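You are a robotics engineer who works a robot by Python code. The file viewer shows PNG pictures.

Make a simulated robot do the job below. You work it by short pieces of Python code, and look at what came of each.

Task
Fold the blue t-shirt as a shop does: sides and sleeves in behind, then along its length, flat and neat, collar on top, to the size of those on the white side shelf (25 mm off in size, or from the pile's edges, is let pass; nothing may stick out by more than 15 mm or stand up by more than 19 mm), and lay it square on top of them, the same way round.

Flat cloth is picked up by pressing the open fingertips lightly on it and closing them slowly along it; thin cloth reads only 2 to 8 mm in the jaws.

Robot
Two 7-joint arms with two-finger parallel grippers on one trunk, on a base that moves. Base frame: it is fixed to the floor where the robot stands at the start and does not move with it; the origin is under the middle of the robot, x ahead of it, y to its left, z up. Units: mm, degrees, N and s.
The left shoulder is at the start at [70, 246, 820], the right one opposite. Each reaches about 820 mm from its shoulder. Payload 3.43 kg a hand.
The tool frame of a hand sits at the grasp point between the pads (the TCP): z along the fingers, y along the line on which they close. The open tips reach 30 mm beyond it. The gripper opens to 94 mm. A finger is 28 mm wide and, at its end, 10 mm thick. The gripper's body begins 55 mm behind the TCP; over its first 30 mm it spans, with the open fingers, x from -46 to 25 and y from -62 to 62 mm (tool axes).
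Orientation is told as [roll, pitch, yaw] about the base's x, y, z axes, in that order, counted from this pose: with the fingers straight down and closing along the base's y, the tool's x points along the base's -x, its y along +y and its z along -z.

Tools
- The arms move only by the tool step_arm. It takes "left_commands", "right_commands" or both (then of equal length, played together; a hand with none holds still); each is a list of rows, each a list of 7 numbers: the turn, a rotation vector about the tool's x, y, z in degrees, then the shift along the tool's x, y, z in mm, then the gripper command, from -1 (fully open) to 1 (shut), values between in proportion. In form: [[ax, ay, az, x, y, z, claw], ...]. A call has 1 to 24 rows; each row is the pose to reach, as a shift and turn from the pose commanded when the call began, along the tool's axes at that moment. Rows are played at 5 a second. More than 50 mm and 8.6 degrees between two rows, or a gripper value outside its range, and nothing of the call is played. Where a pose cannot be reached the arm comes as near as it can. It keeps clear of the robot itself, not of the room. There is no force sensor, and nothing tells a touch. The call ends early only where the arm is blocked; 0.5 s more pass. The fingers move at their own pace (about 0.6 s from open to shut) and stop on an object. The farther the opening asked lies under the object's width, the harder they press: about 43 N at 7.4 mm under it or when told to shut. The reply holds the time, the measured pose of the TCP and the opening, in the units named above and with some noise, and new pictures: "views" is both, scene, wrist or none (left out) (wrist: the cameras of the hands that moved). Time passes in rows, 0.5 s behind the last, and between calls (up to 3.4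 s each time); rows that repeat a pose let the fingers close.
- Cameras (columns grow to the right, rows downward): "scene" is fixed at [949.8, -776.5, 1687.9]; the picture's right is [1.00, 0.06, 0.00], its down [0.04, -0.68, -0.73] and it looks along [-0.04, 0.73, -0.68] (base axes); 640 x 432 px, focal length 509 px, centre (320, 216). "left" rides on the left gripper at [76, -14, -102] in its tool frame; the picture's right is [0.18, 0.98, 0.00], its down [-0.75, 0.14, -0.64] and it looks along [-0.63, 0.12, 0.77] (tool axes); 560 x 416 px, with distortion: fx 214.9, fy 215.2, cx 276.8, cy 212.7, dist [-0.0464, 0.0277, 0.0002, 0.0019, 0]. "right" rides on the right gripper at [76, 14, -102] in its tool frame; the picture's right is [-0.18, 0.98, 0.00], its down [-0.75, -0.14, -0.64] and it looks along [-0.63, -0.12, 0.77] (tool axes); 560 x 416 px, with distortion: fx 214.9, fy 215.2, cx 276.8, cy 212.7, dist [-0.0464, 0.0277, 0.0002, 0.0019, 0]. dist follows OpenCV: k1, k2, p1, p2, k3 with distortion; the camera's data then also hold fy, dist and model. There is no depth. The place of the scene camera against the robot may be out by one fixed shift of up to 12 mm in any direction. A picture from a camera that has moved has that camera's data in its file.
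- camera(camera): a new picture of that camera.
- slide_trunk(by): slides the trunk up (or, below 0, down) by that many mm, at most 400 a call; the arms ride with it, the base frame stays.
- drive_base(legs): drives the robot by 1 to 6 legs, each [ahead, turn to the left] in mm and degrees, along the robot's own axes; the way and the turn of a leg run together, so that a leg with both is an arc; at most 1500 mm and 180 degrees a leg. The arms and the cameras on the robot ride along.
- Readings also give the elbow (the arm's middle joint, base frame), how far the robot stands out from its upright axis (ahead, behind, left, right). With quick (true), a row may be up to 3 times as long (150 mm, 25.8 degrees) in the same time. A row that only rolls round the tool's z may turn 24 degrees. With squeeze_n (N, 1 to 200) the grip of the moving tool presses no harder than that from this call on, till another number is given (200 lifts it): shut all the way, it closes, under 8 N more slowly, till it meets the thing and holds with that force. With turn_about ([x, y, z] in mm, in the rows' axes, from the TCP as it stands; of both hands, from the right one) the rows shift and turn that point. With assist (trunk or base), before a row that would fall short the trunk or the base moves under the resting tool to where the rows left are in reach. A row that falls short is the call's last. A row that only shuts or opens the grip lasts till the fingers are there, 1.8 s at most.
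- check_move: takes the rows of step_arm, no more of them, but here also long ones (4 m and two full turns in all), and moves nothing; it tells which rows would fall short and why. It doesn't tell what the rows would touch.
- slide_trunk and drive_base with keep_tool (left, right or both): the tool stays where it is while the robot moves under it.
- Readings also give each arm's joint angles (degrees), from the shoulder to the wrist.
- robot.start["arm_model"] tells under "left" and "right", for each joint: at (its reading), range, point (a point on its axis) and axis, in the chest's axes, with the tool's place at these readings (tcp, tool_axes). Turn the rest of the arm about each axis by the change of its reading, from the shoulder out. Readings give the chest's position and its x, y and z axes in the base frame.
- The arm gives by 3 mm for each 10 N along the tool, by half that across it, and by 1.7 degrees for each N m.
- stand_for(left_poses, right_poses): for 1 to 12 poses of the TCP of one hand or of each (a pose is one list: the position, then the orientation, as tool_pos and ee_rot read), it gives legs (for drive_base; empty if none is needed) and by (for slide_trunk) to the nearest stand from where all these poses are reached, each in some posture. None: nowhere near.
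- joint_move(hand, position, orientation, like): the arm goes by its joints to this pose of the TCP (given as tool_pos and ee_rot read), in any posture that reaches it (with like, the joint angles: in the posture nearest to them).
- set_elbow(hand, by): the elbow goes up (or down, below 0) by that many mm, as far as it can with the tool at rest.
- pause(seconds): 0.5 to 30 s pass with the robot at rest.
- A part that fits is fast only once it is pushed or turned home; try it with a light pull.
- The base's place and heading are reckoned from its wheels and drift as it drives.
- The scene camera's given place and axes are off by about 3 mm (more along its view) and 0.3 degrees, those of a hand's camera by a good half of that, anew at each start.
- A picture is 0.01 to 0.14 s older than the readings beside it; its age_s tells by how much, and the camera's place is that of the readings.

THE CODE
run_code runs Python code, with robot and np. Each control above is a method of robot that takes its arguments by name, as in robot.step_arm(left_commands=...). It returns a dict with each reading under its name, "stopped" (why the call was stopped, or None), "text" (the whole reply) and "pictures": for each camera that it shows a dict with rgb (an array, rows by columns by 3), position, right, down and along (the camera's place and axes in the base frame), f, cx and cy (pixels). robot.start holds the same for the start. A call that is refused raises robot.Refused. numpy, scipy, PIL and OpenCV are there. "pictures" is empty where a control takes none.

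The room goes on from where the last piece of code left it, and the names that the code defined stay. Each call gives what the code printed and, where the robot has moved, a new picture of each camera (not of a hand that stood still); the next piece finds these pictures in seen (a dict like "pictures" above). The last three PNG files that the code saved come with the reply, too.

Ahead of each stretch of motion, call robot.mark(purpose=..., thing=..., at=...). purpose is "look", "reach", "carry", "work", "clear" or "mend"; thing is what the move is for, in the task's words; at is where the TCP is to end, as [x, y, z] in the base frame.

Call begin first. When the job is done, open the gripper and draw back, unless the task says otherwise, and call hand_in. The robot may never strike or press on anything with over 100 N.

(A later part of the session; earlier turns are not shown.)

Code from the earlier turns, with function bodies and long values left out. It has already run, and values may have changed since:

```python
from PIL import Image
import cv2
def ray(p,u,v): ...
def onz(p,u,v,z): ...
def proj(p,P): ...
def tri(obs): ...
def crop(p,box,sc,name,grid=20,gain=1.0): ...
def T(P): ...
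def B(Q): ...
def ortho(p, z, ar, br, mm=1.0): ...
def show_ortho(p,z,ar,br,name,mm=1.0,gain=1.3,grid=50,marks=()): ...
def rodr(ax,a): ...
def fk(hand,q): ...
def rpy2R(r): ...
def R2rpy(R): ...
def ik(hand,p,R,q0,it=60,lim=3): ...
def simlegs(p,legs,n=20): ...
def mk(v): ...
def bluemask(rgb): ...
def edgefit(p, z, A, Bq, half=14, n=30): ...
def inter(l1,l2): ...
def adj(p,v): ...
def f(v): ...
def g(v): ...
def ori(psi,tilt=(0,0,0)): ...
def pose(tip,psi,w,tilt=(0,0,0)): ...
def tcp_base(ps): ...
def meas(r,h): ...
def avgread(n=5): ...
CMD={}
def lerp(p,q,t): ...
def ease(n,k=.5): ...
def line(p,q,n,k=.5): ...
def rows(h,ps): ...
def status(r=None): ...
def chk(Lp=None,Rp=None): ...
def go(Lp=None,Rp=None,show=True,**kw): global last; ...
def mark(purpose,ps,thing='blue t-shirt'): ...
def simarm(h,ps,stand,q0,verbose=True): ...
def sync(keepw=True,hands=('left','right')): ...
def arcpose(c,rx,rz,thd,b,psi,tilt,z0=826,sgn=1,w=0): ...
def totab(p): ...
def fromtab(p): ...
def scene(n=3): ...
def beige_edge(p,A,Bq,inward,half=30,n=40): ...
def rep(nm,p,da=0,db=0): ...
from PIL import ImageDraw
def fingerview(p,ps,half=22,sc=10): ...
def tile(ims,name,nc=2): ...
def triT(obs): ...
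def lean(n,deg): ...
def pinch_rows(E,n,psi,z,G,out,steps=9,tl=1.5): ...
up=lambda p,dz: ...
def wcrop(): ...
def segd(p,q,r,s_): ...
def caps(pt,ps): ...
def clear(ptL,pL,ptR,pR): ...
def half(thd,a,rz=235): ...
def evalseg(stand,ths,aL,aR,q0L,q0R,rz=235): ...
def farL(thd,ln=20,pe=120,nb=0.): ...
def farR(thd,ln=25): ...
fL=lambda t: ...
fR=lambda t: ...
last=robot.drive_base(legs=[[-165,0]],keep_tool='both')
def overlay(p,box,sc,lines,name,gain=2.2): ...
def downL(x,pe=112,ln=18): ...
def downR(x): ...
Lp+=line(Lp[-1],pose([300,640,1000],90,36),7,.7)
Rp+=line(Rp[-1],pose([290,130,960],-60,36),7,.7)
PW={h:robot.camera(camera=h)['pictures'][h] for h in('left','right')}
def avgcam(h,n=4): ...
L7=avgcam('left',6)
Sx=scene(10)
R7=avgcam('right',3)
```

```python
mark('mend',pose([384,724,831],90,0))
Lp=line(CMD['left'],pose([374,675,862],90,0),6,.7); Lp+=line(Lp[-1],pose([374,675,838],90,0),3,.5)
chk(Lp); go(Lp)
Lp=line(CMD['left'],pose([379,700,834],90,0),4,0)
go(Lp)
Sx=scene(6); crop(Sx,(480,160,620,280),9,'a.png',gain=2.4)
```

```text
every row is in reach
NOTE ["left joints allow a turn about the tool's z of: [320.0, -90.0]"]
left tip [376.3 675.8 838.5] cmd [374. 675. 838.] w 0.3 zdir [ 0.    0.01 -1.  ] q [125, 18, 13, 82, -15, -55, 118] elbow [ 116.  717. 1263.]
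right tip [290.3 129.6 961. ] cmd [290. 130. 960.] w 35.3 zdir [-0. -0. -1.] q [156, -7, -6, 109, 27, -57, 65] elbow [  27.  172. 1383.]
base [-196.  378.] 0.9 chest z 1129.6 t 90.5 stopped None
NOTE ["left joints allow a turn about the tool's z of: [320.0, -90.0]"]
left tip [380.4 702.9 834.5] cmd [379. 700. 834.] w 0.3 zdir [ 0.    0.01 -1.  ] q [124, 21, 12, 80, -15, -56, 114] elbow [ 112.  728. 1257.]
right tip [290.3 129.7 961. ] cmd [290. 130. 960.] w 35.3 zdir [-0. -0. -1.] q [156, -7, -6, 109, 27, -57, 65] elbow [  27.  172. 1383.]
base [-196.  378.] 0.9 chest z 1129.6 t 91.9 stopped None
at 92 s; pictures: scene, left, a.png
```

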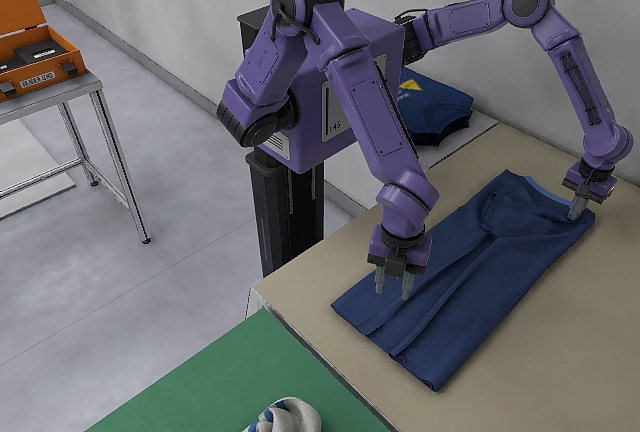

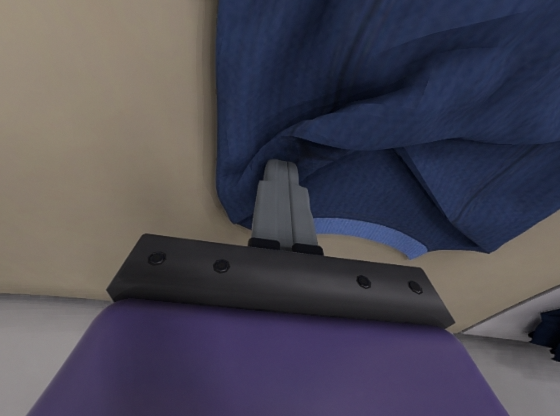

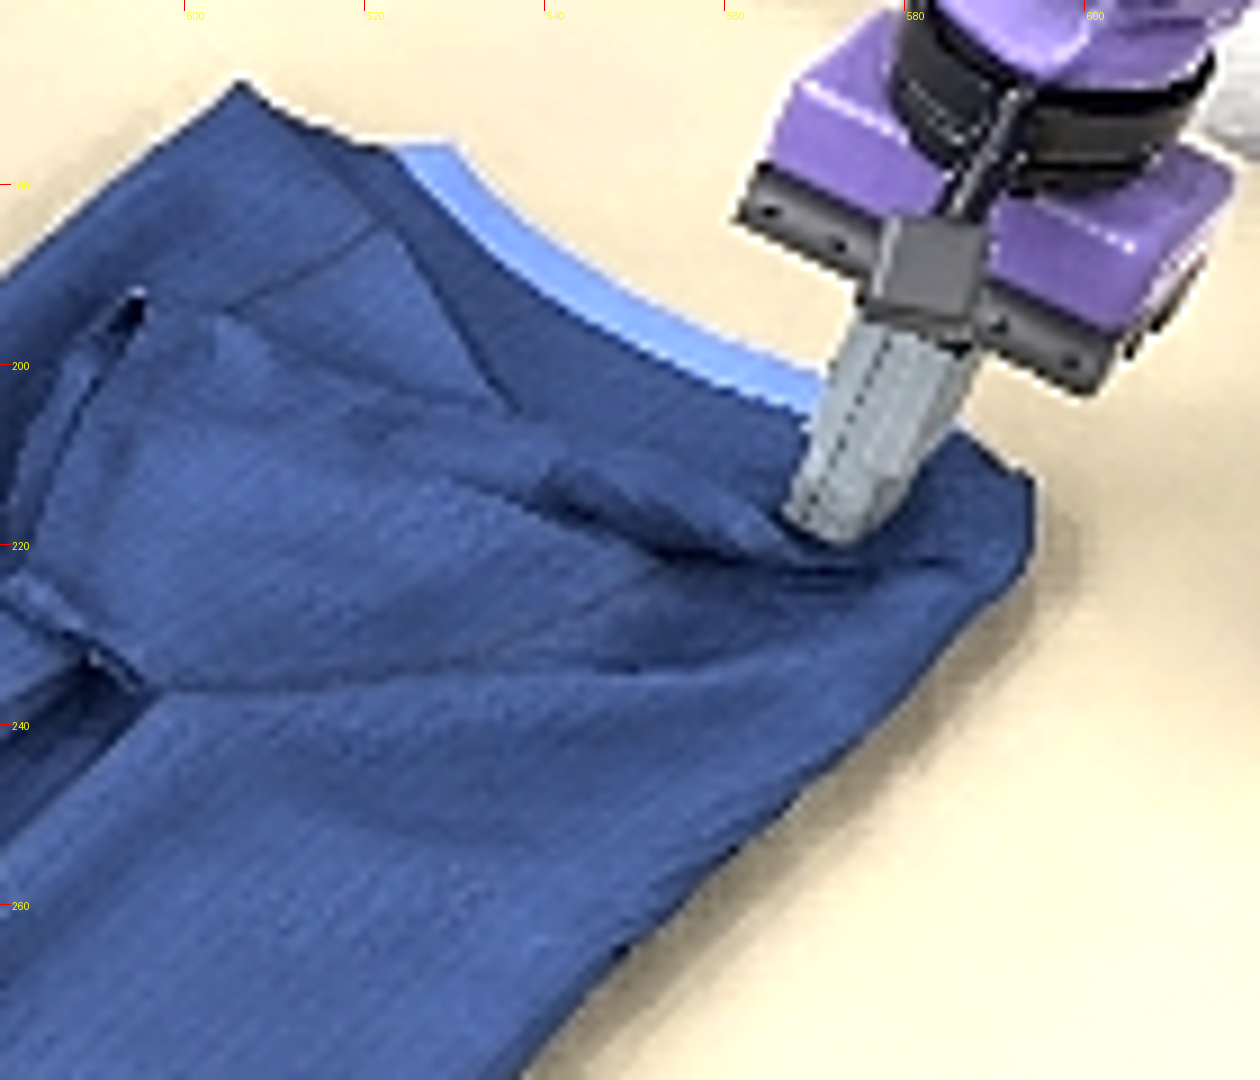

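```python
Lp=line(CMD['left'],pose([392,728,830],90,0),5,0); Lp+=line(Lp[-1],pose([392,729,850],90,0),2,0); Lp+=line(Lp[-1],pose([340,690,950],90,0),4,.6)
go(Lp)
Sx=scene(6); crop(Sx,(480,160,620,280),9,'a.png',gain=2.4)
L8=avgcam('left',4); show_ortho(L8,838,(150,480),(560,820),'b.png',gain=2.6,mm=.3,grid=25)
```

```text
NOTE ["left joints allow a turn about the tool's z of: [330.0, -90.0]"]
left tip [340.4 690.6 949.9] cmd [340. 690. 950.] w 0.3 zdir [ 0.    0.01 -1.  ] q [145, 23, 11, 93, -12, -66, 121] elbow [  49.  734. 1331.]
right tip [291.1 128.3 960.9] cmd [290. 130. 960.] w 35.3 zdir [-0. -0. -1.] q [156, -7, -6, 109, 27, -57, 65] elbow [  25.  170. 1379.]
base [-196.  378.] 0.9 chest z 1129.0 t 94.8 stopped None
at 95 s; pictures: scene, left, a.png, b.png
```

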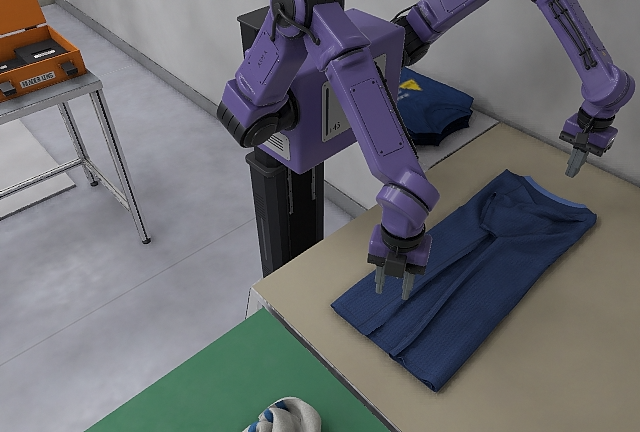

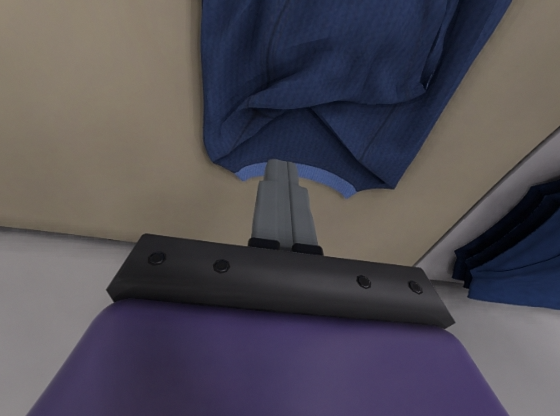

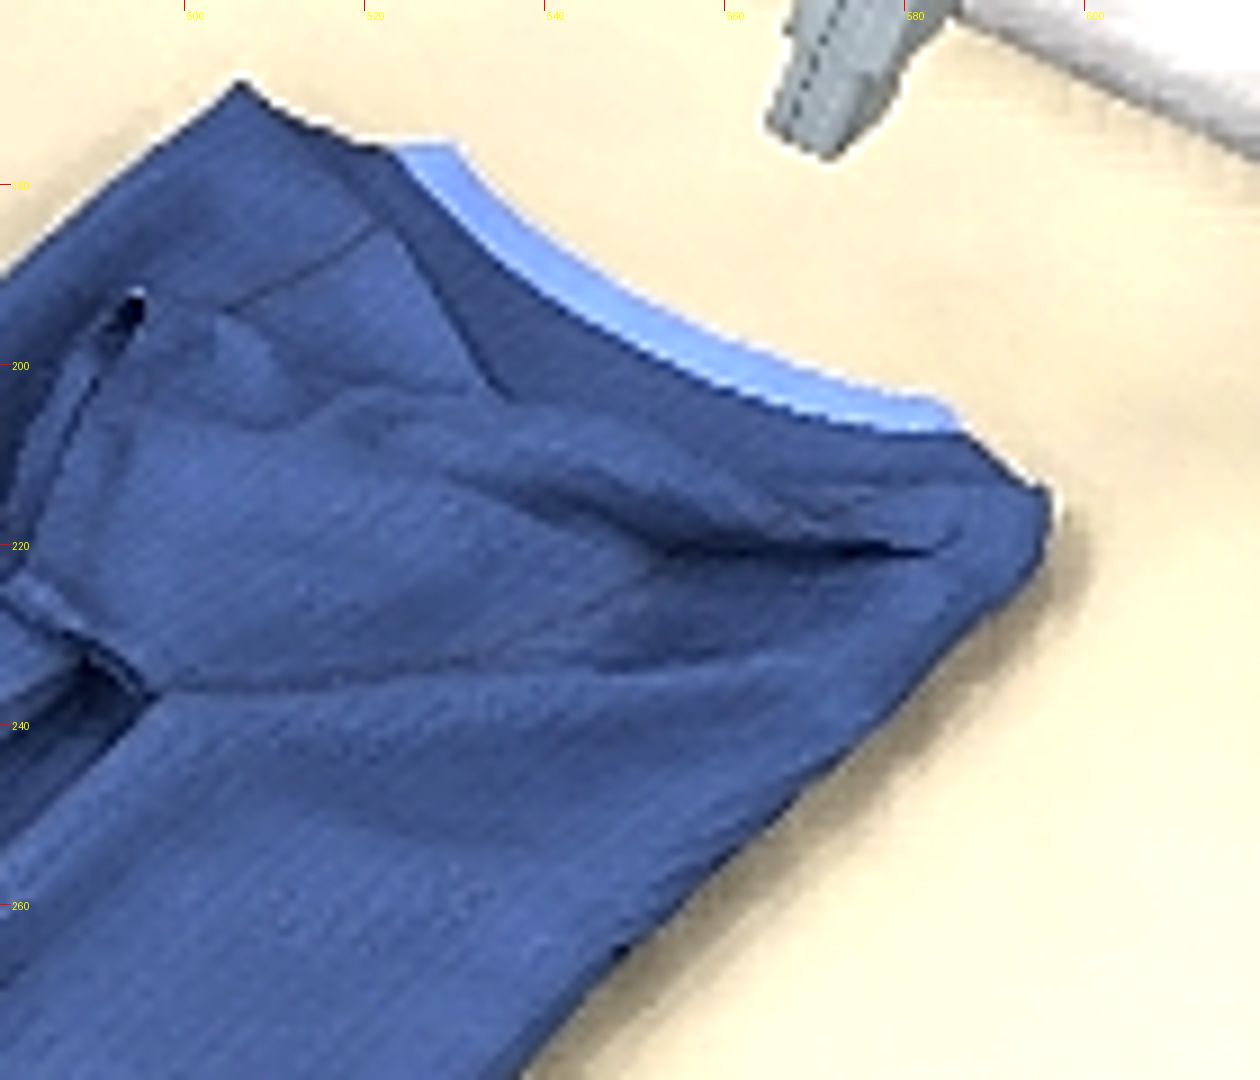

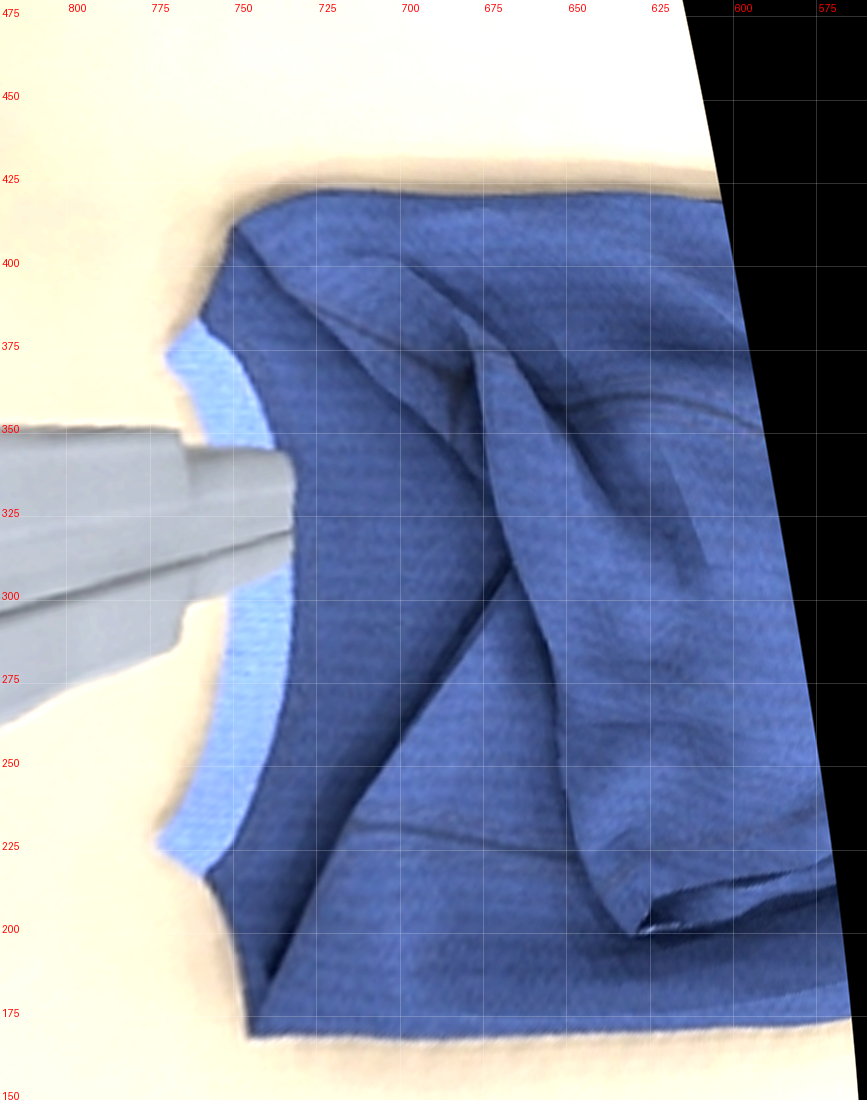

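```python
def orthog(p,z,ar,br,mm):
    q=dict(p); g=np.log(p['rgb'].astype(np.float32).mean(2)+3); q['rgb']=g
    return ortho(q,z,ar,br,mm)
def sweep(p1,p2,ar,br,zs,mm=2.,win=5,s1=1.,s2=5.):
    C=[]
    for z in zs:
        X=[orthog(p,z,ar,br,mm) for p in(p1,p2)]
        X=[cv2.GaussianBlur(x,(0,0),s1)-cv2.GaussianBlur(x,(0,0),s2) for x in X]
        G=lambda x:cv2.GaussianBlur(x,(0,0),win)
        C.append(G(X[0]*X[1])/np.sqrt(G(X[0]**2)*G(X[1]**2)+1e-9))
    C=np.array(C); return np.array(zs)[C.argmax(0)],C.max(0)
def showh(H,Cf,p,zref,ar,br,mm,name,lo,hi,thr=.6,sc=6,step=10):
    base=cv2.resize(np.clip(ortho(p,zref,ar,br,mm/sc)*2.2,0,255).astype(np.uint8),(H.shape[1]*sc,H.shape[0]*sc))
    im=Image.fromarray(base); d=ImageDraw.Draw(im)
    for i in range(step//2,H.shape[0],step):
        for j in range(step//2,H.shape[1],step):
            if Cf[i,j]>thr:
                t=np.clip((H[i,j]-lo)/(hi-lo),0,1); d.text((j*sc-8,i*sc-7),'%d'%(H[i,j]-lo),fill=(255,int(255*(1-t)),0),font_size=17)
    im.save(name)
ar,br=(140,450),(580,800)
H,Cf=sweep(Sx,L8,ar,br,np.arange(818,872,1.5))
showh(H,Cf,L8,838,ar,br,2.,'a.png',822,860,step=8)
```

```text
at 95 s; pictures: a.png
```

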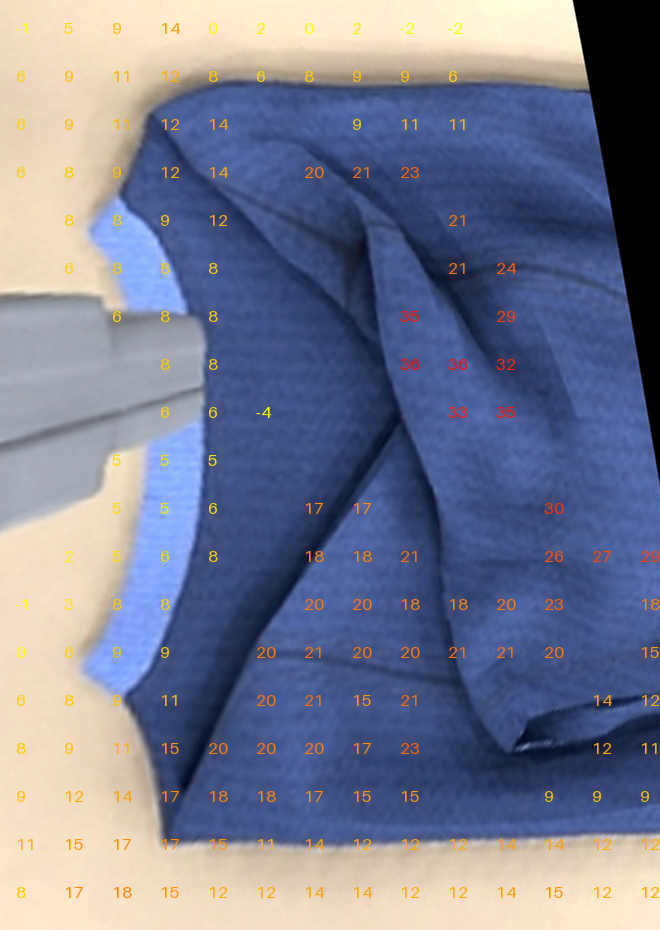

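```python
mark('mend',pose([226,621,830],0,36))
Lp=line(CMD['left'],pose([228,622,872],5,36),13,.4); Lp+=line(Lp[-1],pose([226,621,830],5,36),4,.6)
chk(Lp); go(Lp)
L9=avgcam('left',3); crop(L9,(150,30,420,250),5,'a.png',gain=2.6)
```

```text
every row is in reach
NOTE ["left joints allow a turn about the tool's z of: [260.0, -180.0]"]
left tip [226.4 623.6 831.2] cmd [226. 621. 830.] w 35.7 zdir [ 0.  0. -1.] q [136, 35, 20, 121, -55, -50, 70] elbow [  58.  789. 1287.]
right tip [290.9 128.2 961. ] cmd [290. 130. 960.] w 35.3 zdir [-0. -0. -1.] q [156, -7, -6, 109, 27, -56, 65] elbow [  23.  170. 1381.]
base [-196.  378.] 0.9 chest z 1130.8 t 98.6 stopped None
at 99 s; pictures: scene, left, a.png
```

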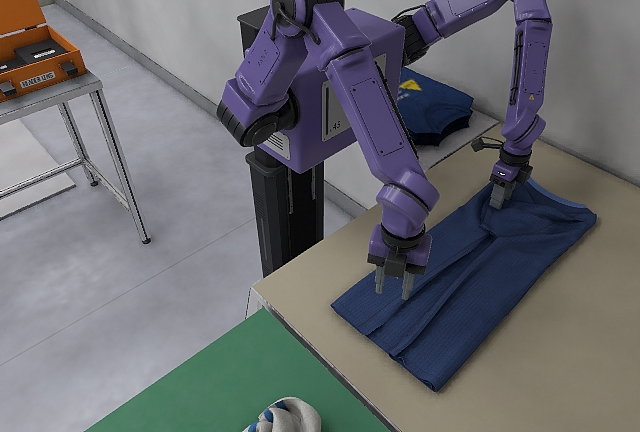

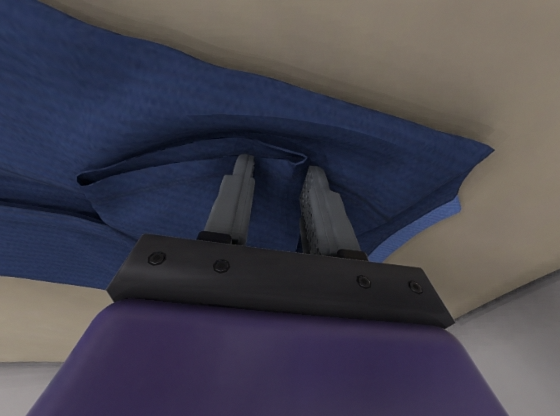

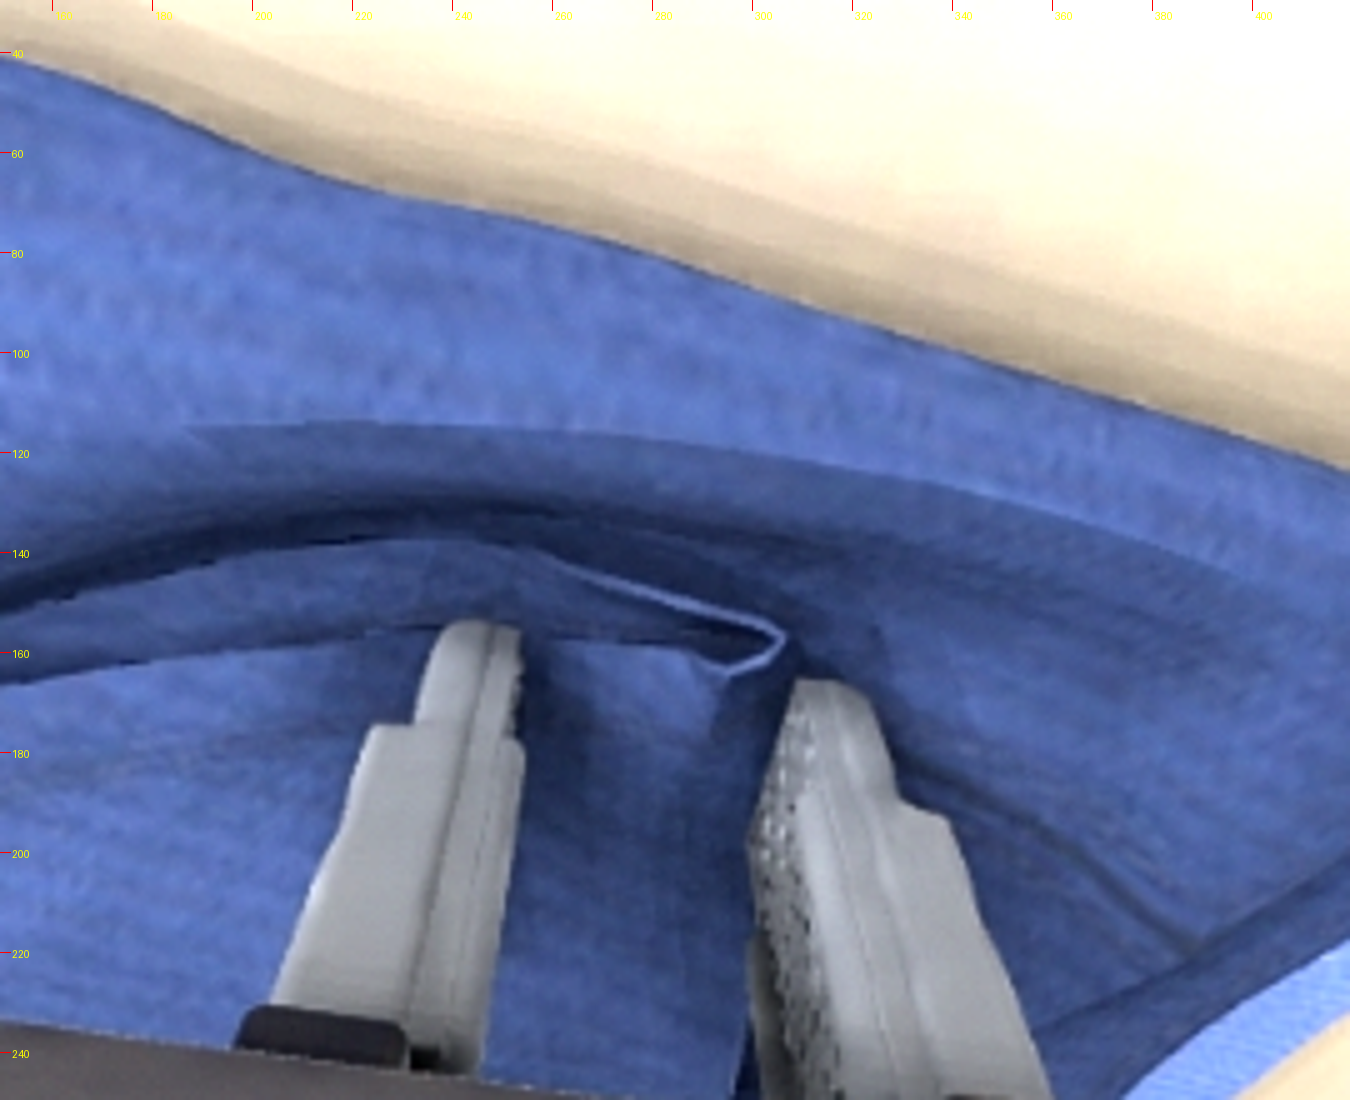

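```python
Lp=[pose([226+.087*(36-w)/2*.6,621-(36-w)/2*.6,830+2.5*(36-w)/36],5,w) for w in np.linspace(36,0,8)[1:]]; Lp+=[Lp[-1]]*2
Lp+=line(Lp[-1],pose([222,610,862],8,0),4,.5)
go(Lp)
L9=avgcam('left',3); crop(L9,(100,0,480,250),4,'a.png',gain=2.6)
Sx=scene(4); crop(Sx,(440,150,620,290),7,'b.png',gain=2.4)
```

```text
NOTE ["left joints allow a turn about the tool's z of: [260.0, -170.0]"]
left tip [222.9 611.3 862.1] cmd [222. 610. 862.] w 5.1 zdir [ 0. -0. -1.] q [142, 35, 22, 123, -50, -54, 73] elbow [  41.  790. 1303.]
right tip [290.8 128.3 961. ] cmd [290. 130. 960.] w 35.3 zdir [-0. -0. -1.] q [156, -7, -6, 109, 27, -57, 65] elbow [  23.  170. 1381.]
base [-196.  378.] 0.9 chest z 1130.6 t 101.7 stopped None
at 102 s; pictures: scene, left, a.png, b.png
```

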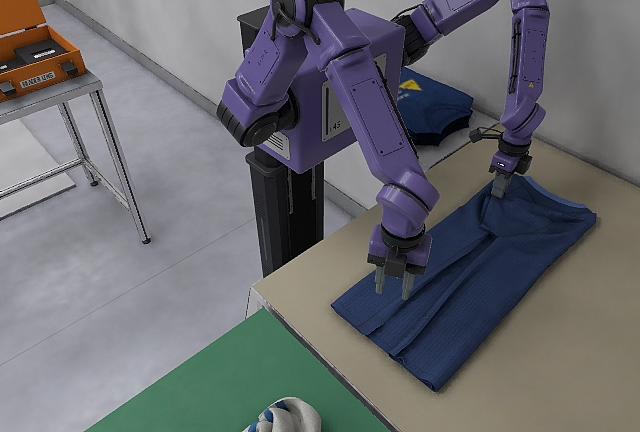

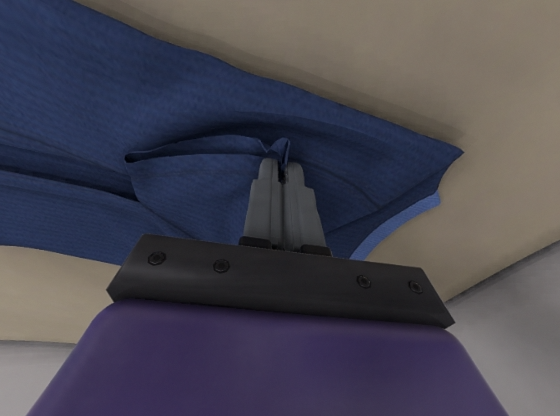

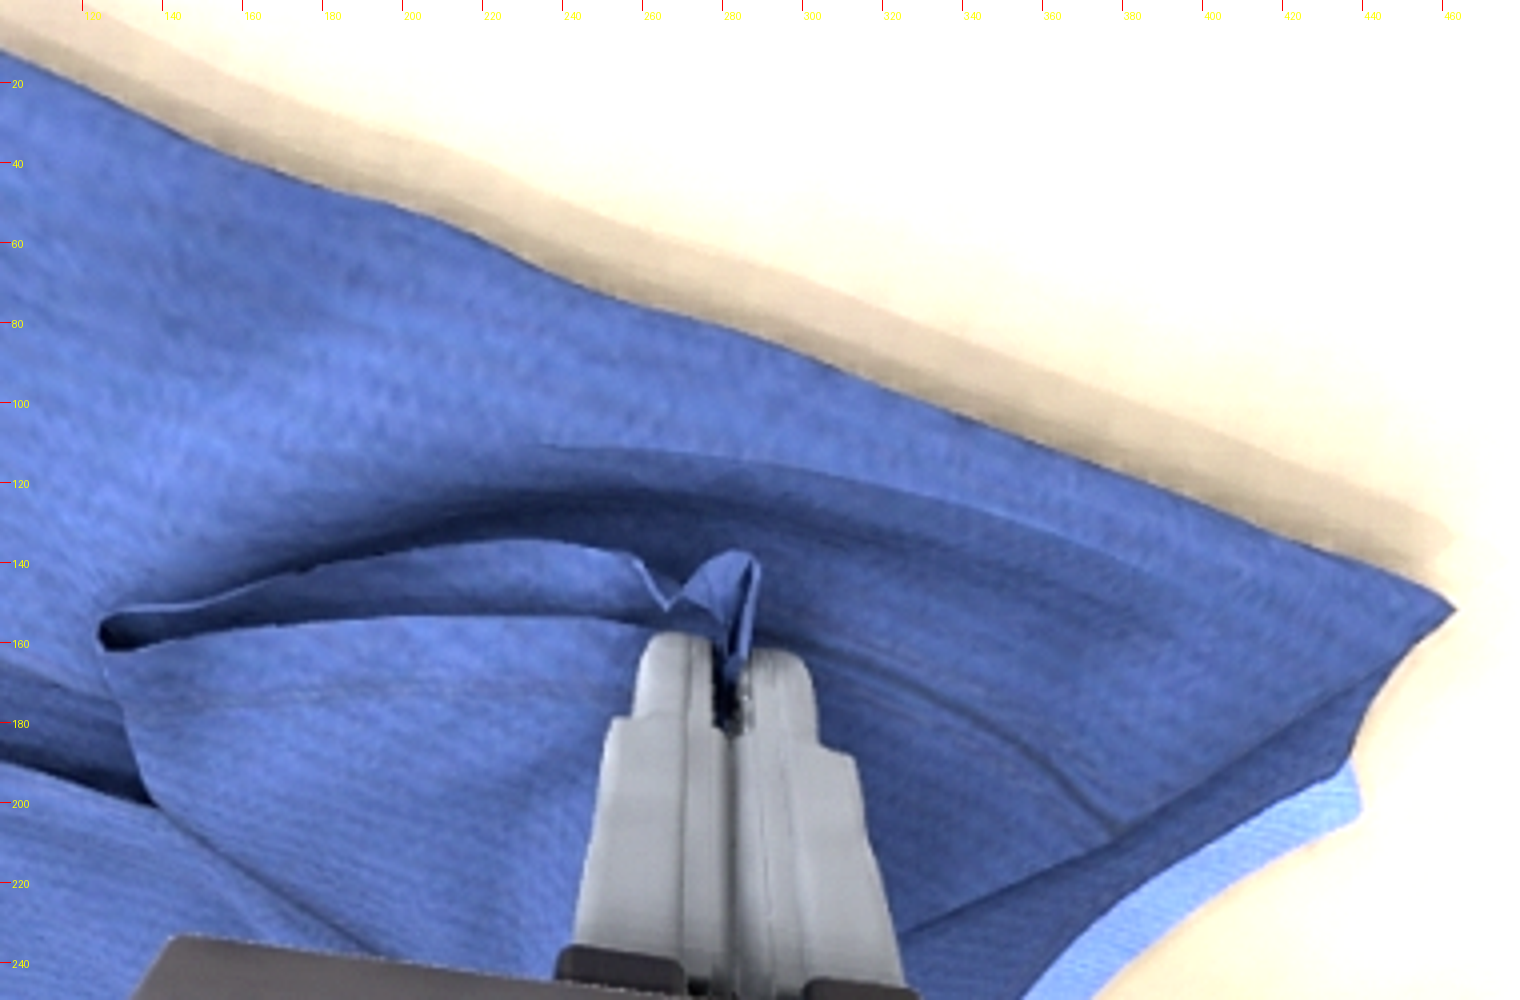

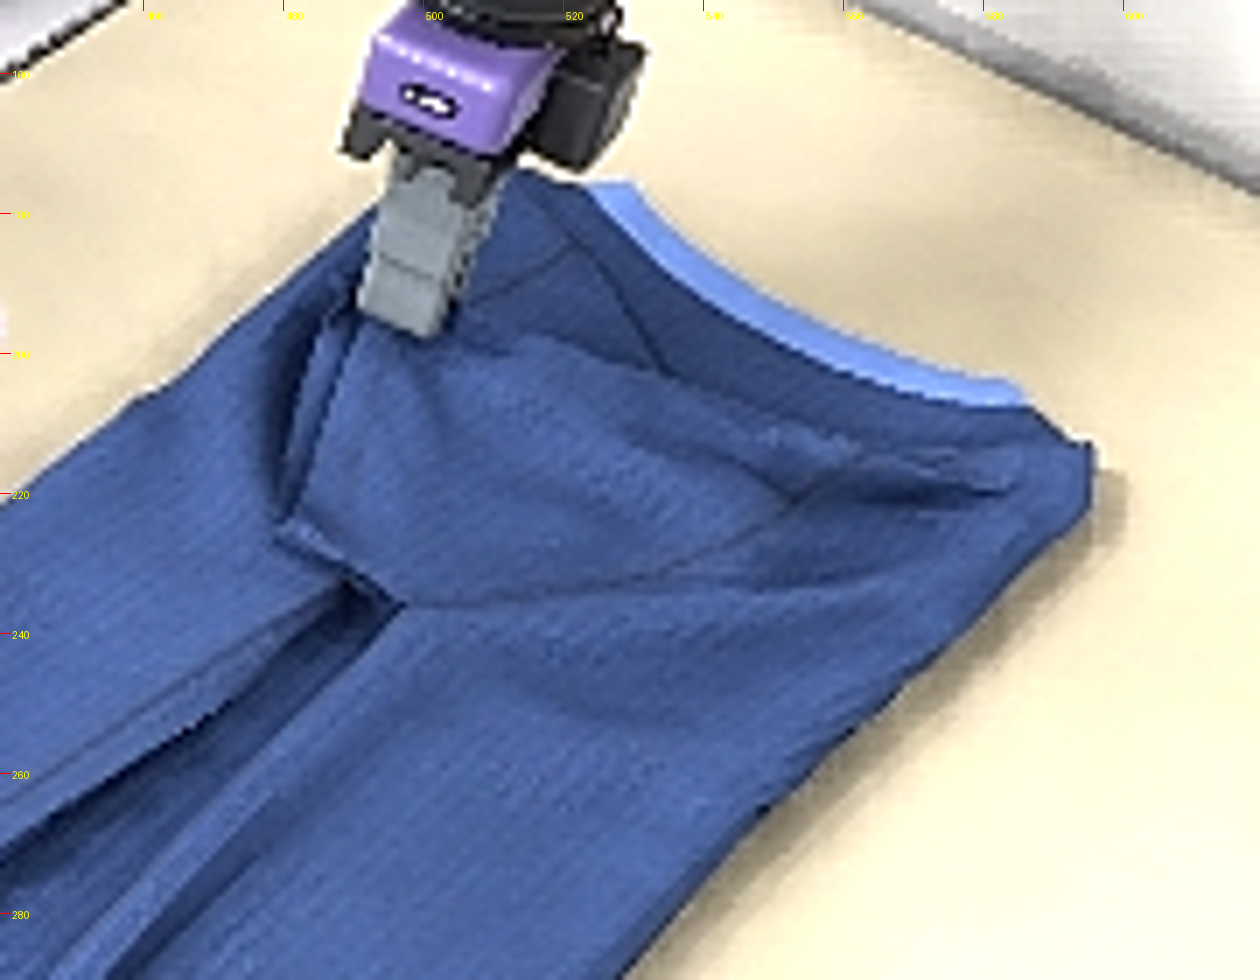

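```python
Lp=line(CMD['left'],pose([214,596,880],24,0),4,.5)
go(Lp)
Sx=scene(5); crop(Sx,(440,150,620,290),7,'b.png',gain=2.4)
```

```text
NOTE ["left joints allow a turn about the tool's z of: [290.0, -150.0]"]
left tip [215.3 597.4 877.9] cmd [214. 596. 880.] w 5.0 zdir [ 0.01  0.01 -1.  ] q [146, 30, 21, 124, -44, -52, 88] elbow [  38.  768. 1326.]
right tip [290.8 127.9 960.9] cmd [290. 130. 960.] w 35.3 zdir [-0. -0. -1.] q [156, -7, -6, 109, 27, -57, 65] elbow [  23.  170. 1381.]
base [-196.  378.] 0.9 chest z 1130.4 t 103.2 stopped None
at 103 s; pictures: scene, left, b.png
```

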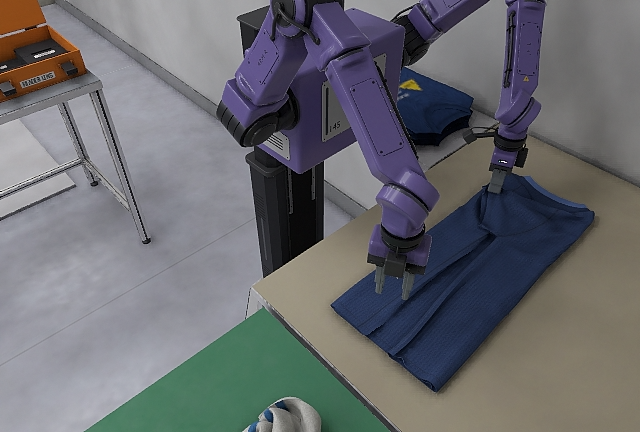

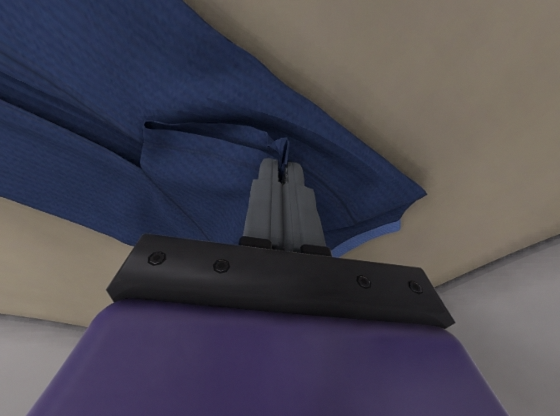

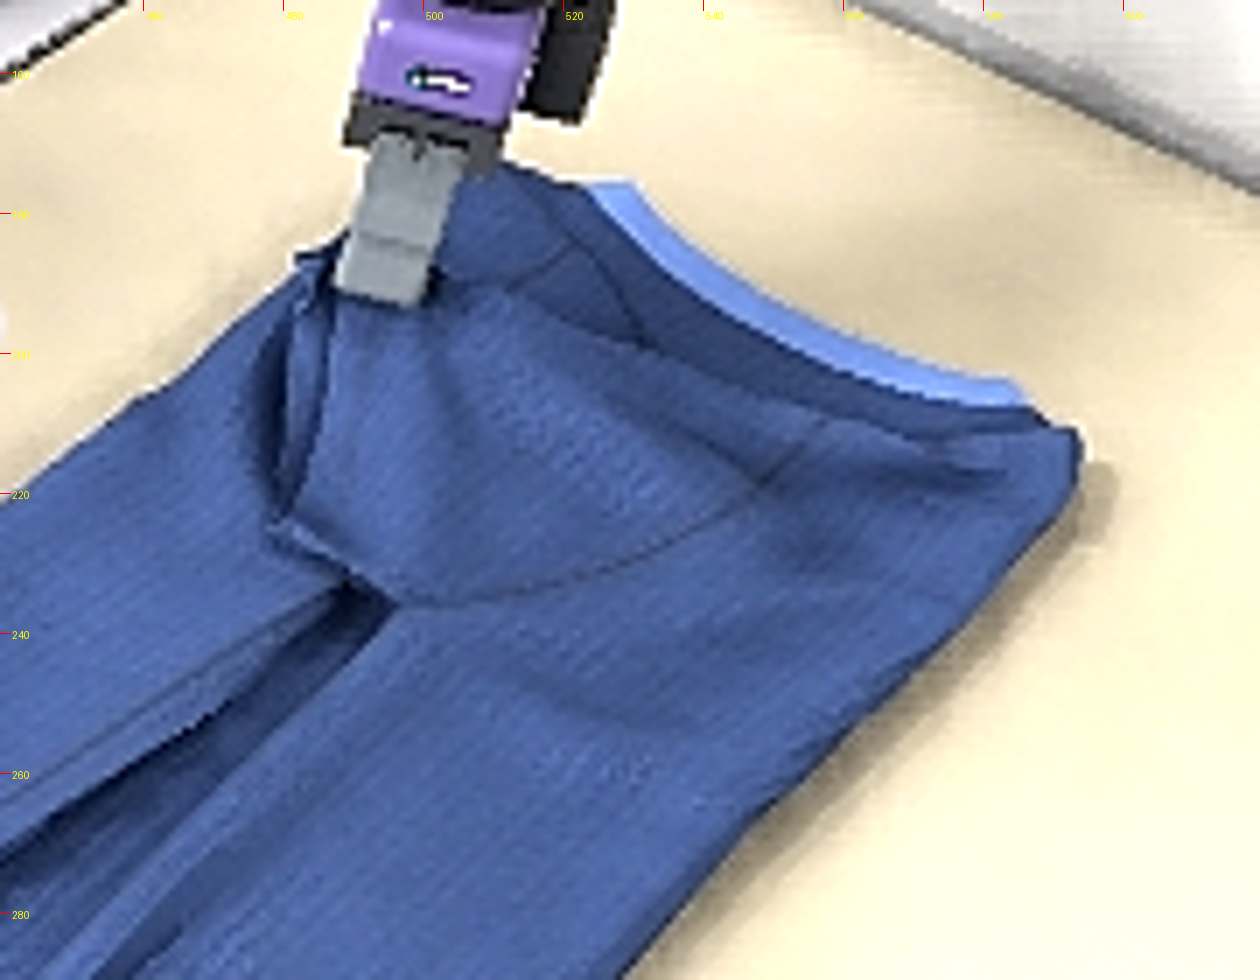

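```python
Lp=line(CMD['left'],pose([208,599,840],24,0),4,.5)
Lp+=[pose([208-.41*w/2,599+.91*w/2,840],24,w) for w in(10,20,30,36,36)]
Lp+=line(Lp[-1],pose([203,617,880],24,36),2,0); Lp+=line(Lp[-1],pose([260,600,990],45,36),5,.6)
mark('clear',Lp[-1]); go(Lp)
Sx=scene(6); crop(Sx,(440,150,620,290),7,'b.png',gain=2.4)
L9=avgcam('left',4); ar,br=(140,450),(480,800)
H,Cf=sweep(Sx,L9,ar,br,np.arange(818,872,1.5)); showh(H,Cf,L9,838,ar,br,2.,'a.png',822,860,step=8)
```

```text
NOTE ["left joints allow a turn about the tool's z of: [340.0, -120.0]"]
left tip [262.  602.5 989.4] cmd [260. 600. 990.] w 36.0 zdir [ 0. -0. -1.] q [156, 27, 22, 113, -19, -70, 98] elbow [-1.00e+00  7.51e+02  1.36e+03]
right tip [290.9 128.4 961. ] cmd [290. 130. 960.] w 35.3 zdir [-0. -0. -1.] q [156, -7, -6, 109, 27, -57, 65] elbow [  20.  171. 1380.]
base [-196.  378.] 0.9 chest z 1129.2 t 107.1 stopped None
at 107 s; pictures: scene, left, b.png, a.png
```

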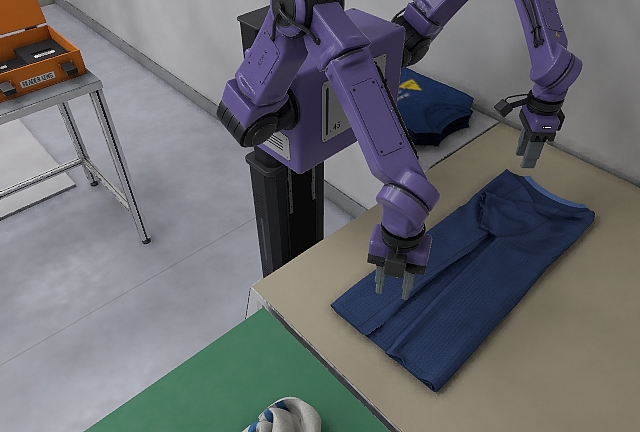

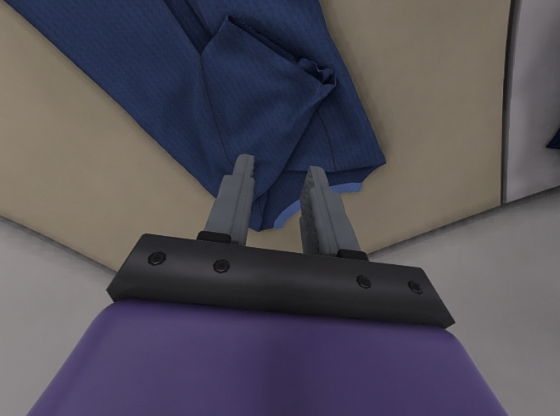

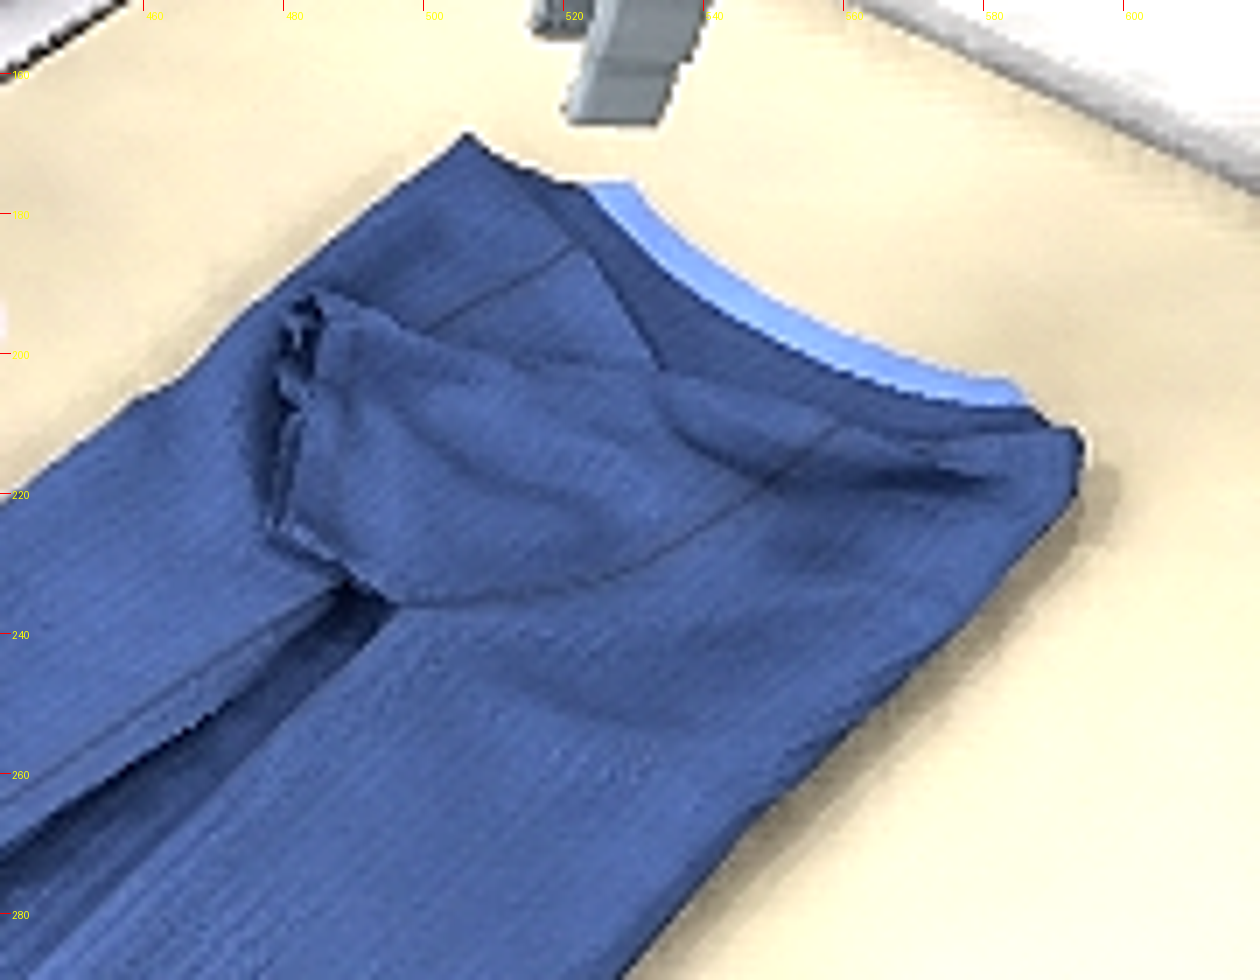

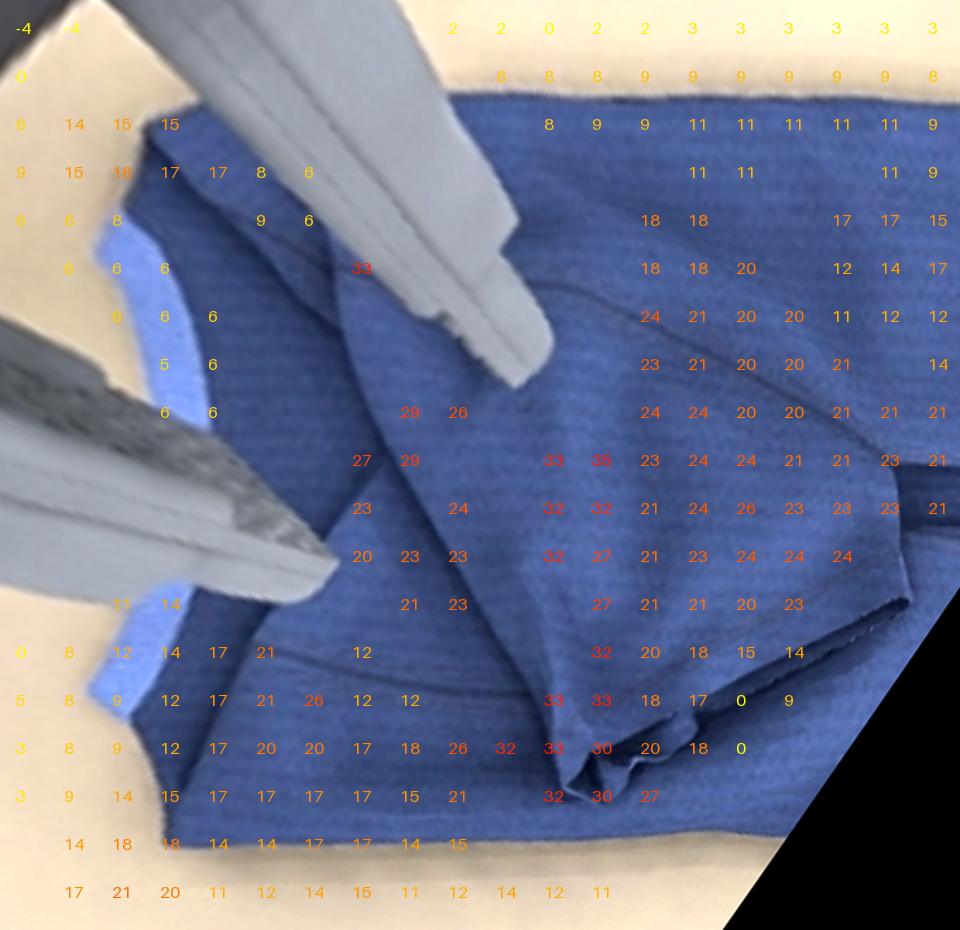

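```python
show_ortho(Sx,830,(120,470),(60,820),'b.png',gain=2.2,mm=.55,grid=25)
def hf(s_,a,b0=136,bf=421,b1=708,H=300,p=1.28,ln=(0,22,24)):
    # s_ 0..2 : up (0..1), down (1..2)
    if s_<=1: t=s_*np.pi/2; u=np.cos(t)**2; v=np.sin(t)**2; 
    else: t=(2-s_)*np.pi/2; u=np.cos(t)**2; v=np.sin(t)**2
    x=s_ if s_<=1 else 2-s_; u,v=1-x,x; k=(u**p+v**p)**(1/p); u/=k; v/=k
    if s_<=1: b=bf+5-(bf+5-b0)*u; z=822+(H)*v
    else: b=bf+5+(b1-bf-5)*u; z=852+(H-30)*v
    return pose([a,b,z],0,0,lean((0,1),np.interp(s_,[0,1,2],ln)))
def colclear(st):
    a,b,hd,z=st; c,s_=np.cos(np.radians(hd)),np.sin(np.radians(hd)); out=[]
    for x,y in((-42,125),(-42,-125),(-180,125),(-180,-125)):
        A_,B_=a+c*x-s_*y,b+s_*x+c*y; out.append(min(14-A_,max(607-B_,-425-A_)))
    return min(out)
def simseq(steps,qL,qR,every=1,show=True):
    res=[]
    for i,(pl,pr,st) in enumerate(steps):
        oL=simarm('left',[pl],st,qL,False)[0]; oR=simarm('right',[pr],st,qR,False)[0]; qL,qR=oL[0],oR[0]
        d,w=clear(oL[2],pl,oR[2],pr); res.append((oL[1],oR[1],d,w,colclear(st)))
        if show and (i%every==0 or i==len(steps)-1): print(i,pl[0].round(0),np.round(st).astype(int),'e%.0f/%.0f d%.0f w%.0f c%.0f'%res[-1],qL.round().astype(int).tolist(),qR.round().astype(int).tolist())
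    return np.array(res),qL,qR
def basepath(st,legs,n=8): return [(a,b,h,st[3]) for a,b,h in simlegs(st[:3],legs,n)]
qL0,qR0=np.array(last['left_joint angles']),np.array(last['right_joint angles'])
def plan(S1,legs,sw,qL,qR,show=True):
    steps=[(hf(x,185),hf(x,411),S1) for x in np.linspace(0,sw,9)]
    bp=basepath(S1,legs); steps+=[(hf(sw,185),hf(sw,411),st) for st in bp]
    steps+=[(hf(x,185),hf(x,411),bp[-1]) for x in np.linspace(sw,2,10)[1:]]
    return simseq(steps,qL,qR,2,show)
qRo=np.array([140,30,20,95,-30,-55,60.])
r_,_,_=plan((-85,375,-22,1230),[[40,64]],.9,qL0,qR0)
r_,_,_=plan((-85,375,-22,1230),[[40,64]],.9,qL0,qRo)
```

```text
0 [185. 136. 822.] [ -85  375  -22 1230] e0/0 d31 w320 c49 [103, -20, 48, 87, -56, -53, 131] [106, -19, 13, 66, 1, -47, 20]
2 [185. 175. 897.] [ -85  375  -22 1230] e0/0 d31 w320 c49 [118, -9, 53, 108, -61, -47, 136] [118, -20, 23, 72, -8, -55, 36]
4 [185. 241. 979.] [ -85  375  -22 1230] e0/0 d34 w320 c49 [133, 9, 56, 130, -62, -45, 137] [123, -20, 38, 69, -16, -74, 56]
6 [ 185.  318. 1054.] [ -85  375  -22 1230] e24/0 d18 w259 c49 [138, 34, 62, 141, -48, -61, 130] [106, -20, 75, 54, -37, -115, 87]
8 [ 185.  395. 1109.] [ -85  375  -22 1230] e67/83 d19 w164 c49 [112, 59, 95, 141, -28, -101, 135] [98, -20, 102, 55, -55, -133, 106]
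10 [ 185.  395. 1109.] [ -75  373   -6 1230] e25/0 d52 w125 c91 [95, 45, 107, 141, -41, -100, 134] [102, -11, 90, 60, -29, -147, 123]
12 [ 185.  395. 1109.] [ -65  373   10 1230] e0/0 d62 w100 c99 [91, 31, 107, 137, -49, -98, 127] [106, 15, 85, 86, -23, -142, 135]
14 [ 185.  395. 1109.] [ -56  376   26 1230] e0/0 d62 w104 c53 [90, 14, 106, 126, -49, -100, 118] [112, 40, 80, 107, -19, -140, 145]
16 [ 185.  395. 1109.] [ -48  382   42 1230] e0/0 d62 w120 c9 [89, -2, 105, 116, -48, -102, 108] [124, 67, 70, 126, -13, -145, 156]
18 [ 185.  470. 1102.] [ -48  382   42 1230] e0/0 d62 w65 c9 [83, 13, 108, 122, -45, -105, 100] [117, 50, 72, 112, -15, -140, 155]
20 [ 185.  553. 1043.] [ -48  382   42 1230] e0/0 d62 w30 c9 [72, 28, 108, 124, -50, -107, 86] [103, 35, 77, 96, -26, -133, 151]
22 [185. 632. 966.] [ -48  382   42 1230] e0/0 d62 w23 c9 [60, 39, 110, 120, -57, -107, 68] [90, 18, 79, 74, -37, -129, 144]
24 [185. 692. 887.] [ -48  382   42 1230] e0/0 d62 w33 c9 [50, 42, 112, 110, -65, -103, 50] [79, -1, 82, 42, -50, -124, 129]
25 [185. 708. 852.] [ -48  382   42 1230] e0/1 d62 w40 c9 [46, 42, 112, 104, -69, -100, 44] [73, -17, 82, 11, -58, -119, 112]
0 [185. 136. 822.] [ -85  375  -22 1230] e0/0 d47 w320 c49 [103, -20, 48, 87, -56, -53, 131] [99, -2, 37, 66, -37, -57, 42]
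2 [185. 175. 897.] [ -85  375  -22 1230] e0/0 d45 w320 c49 [118, -9, 53, 108, -61, -47, 136] [110, -7, 39, 72, -33, -64, 52]
4 [185. 241. 979.] [ -85  375  -22 1230] e0/0 d39 w320 c49 [133, 9, 56, 130, -62, -45, 137] [119, -16, 44, 69, -24, -77, 61]
6 [ 185.  318. 1054.] [ -85  375  -22 1230] e24/0 d18 w259 c49 [138, 34, 62, 141, -48, -61, 130] [106, -20, 75, 54, -37, -115, 87]
8 [ 185.  395. 1109.] [ -85  375  -22 1230] e67/83 d19 w164 c49 [112, 59, 95, 141, -28, -101, 135] [98, -20, 102, 55, -55, -133, 106]
10 [ 185.  395. 1109.] [ -75  373   -6 1230] e25/0 d52 w125 c91 [95, 45, 107, 141, -41, -100, 134] [102, -11, 90, 60, -29, -147, 123]
12 [ 185.  395. 1109.] [ -65  373   10 1230] e0/0 d62 w100 c99 [91, 31, 107, 137, -49, -98, 127] [106, 15, 85, 86, -23, -142, 135]
14 [ 185.  395. 1109.] [ -56  376   26 1230] e0/0 d62 w104 c53 [90, 14, 106, 126, -49, -100, 118] [112, 40, 80, 107, -19, -140, 145]
16 [ 185.  395. 1109.] [ -48  382   42 1230] e0/0 d62 w120 c9 [89, -2, 105, 116, -48, -102, 108] [124, 67, 70, 126, -13, -145, 156]
18 [ 185.  470. 1102.] [ -48  382   42 1230] e0/0 d62 w65 c9 [83, 13, 108, 122, -45, -105, 100] [117, 50, 72, 112, -15, -140, 155]
20 [ 185.  553. 1043.] [ -48  382   42 1230] e0/0 d62 w30 c9 [72, 28, 108, 124, -50, -107, 86] [103, 35, 77, 96, -26, -133, 151]
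22 [185. 632. 966.] [ -48  382   42 1230] e0/0 d62 w23 c9 [60, 39, 110, 120, -57, -107, 68] [90, 18, 79, 74, -37, -129, 144]
24 [185. 692. 887.] [ -48  382   42 1230] e0/0 d62 w33 c9 [50, 42, 112, 110, -65, -103, 50] [79, -1, 82, 42, -50, -124, 129]
25 [185. 708. 852.] [ -48  382   42 1230] e0/1 d62 w40 c9 [46, 42, 112, 104, -69, -100, 44] [73, -17, 82, 11, -58, -119, 112]
at 107 s; pictures: b.png
```

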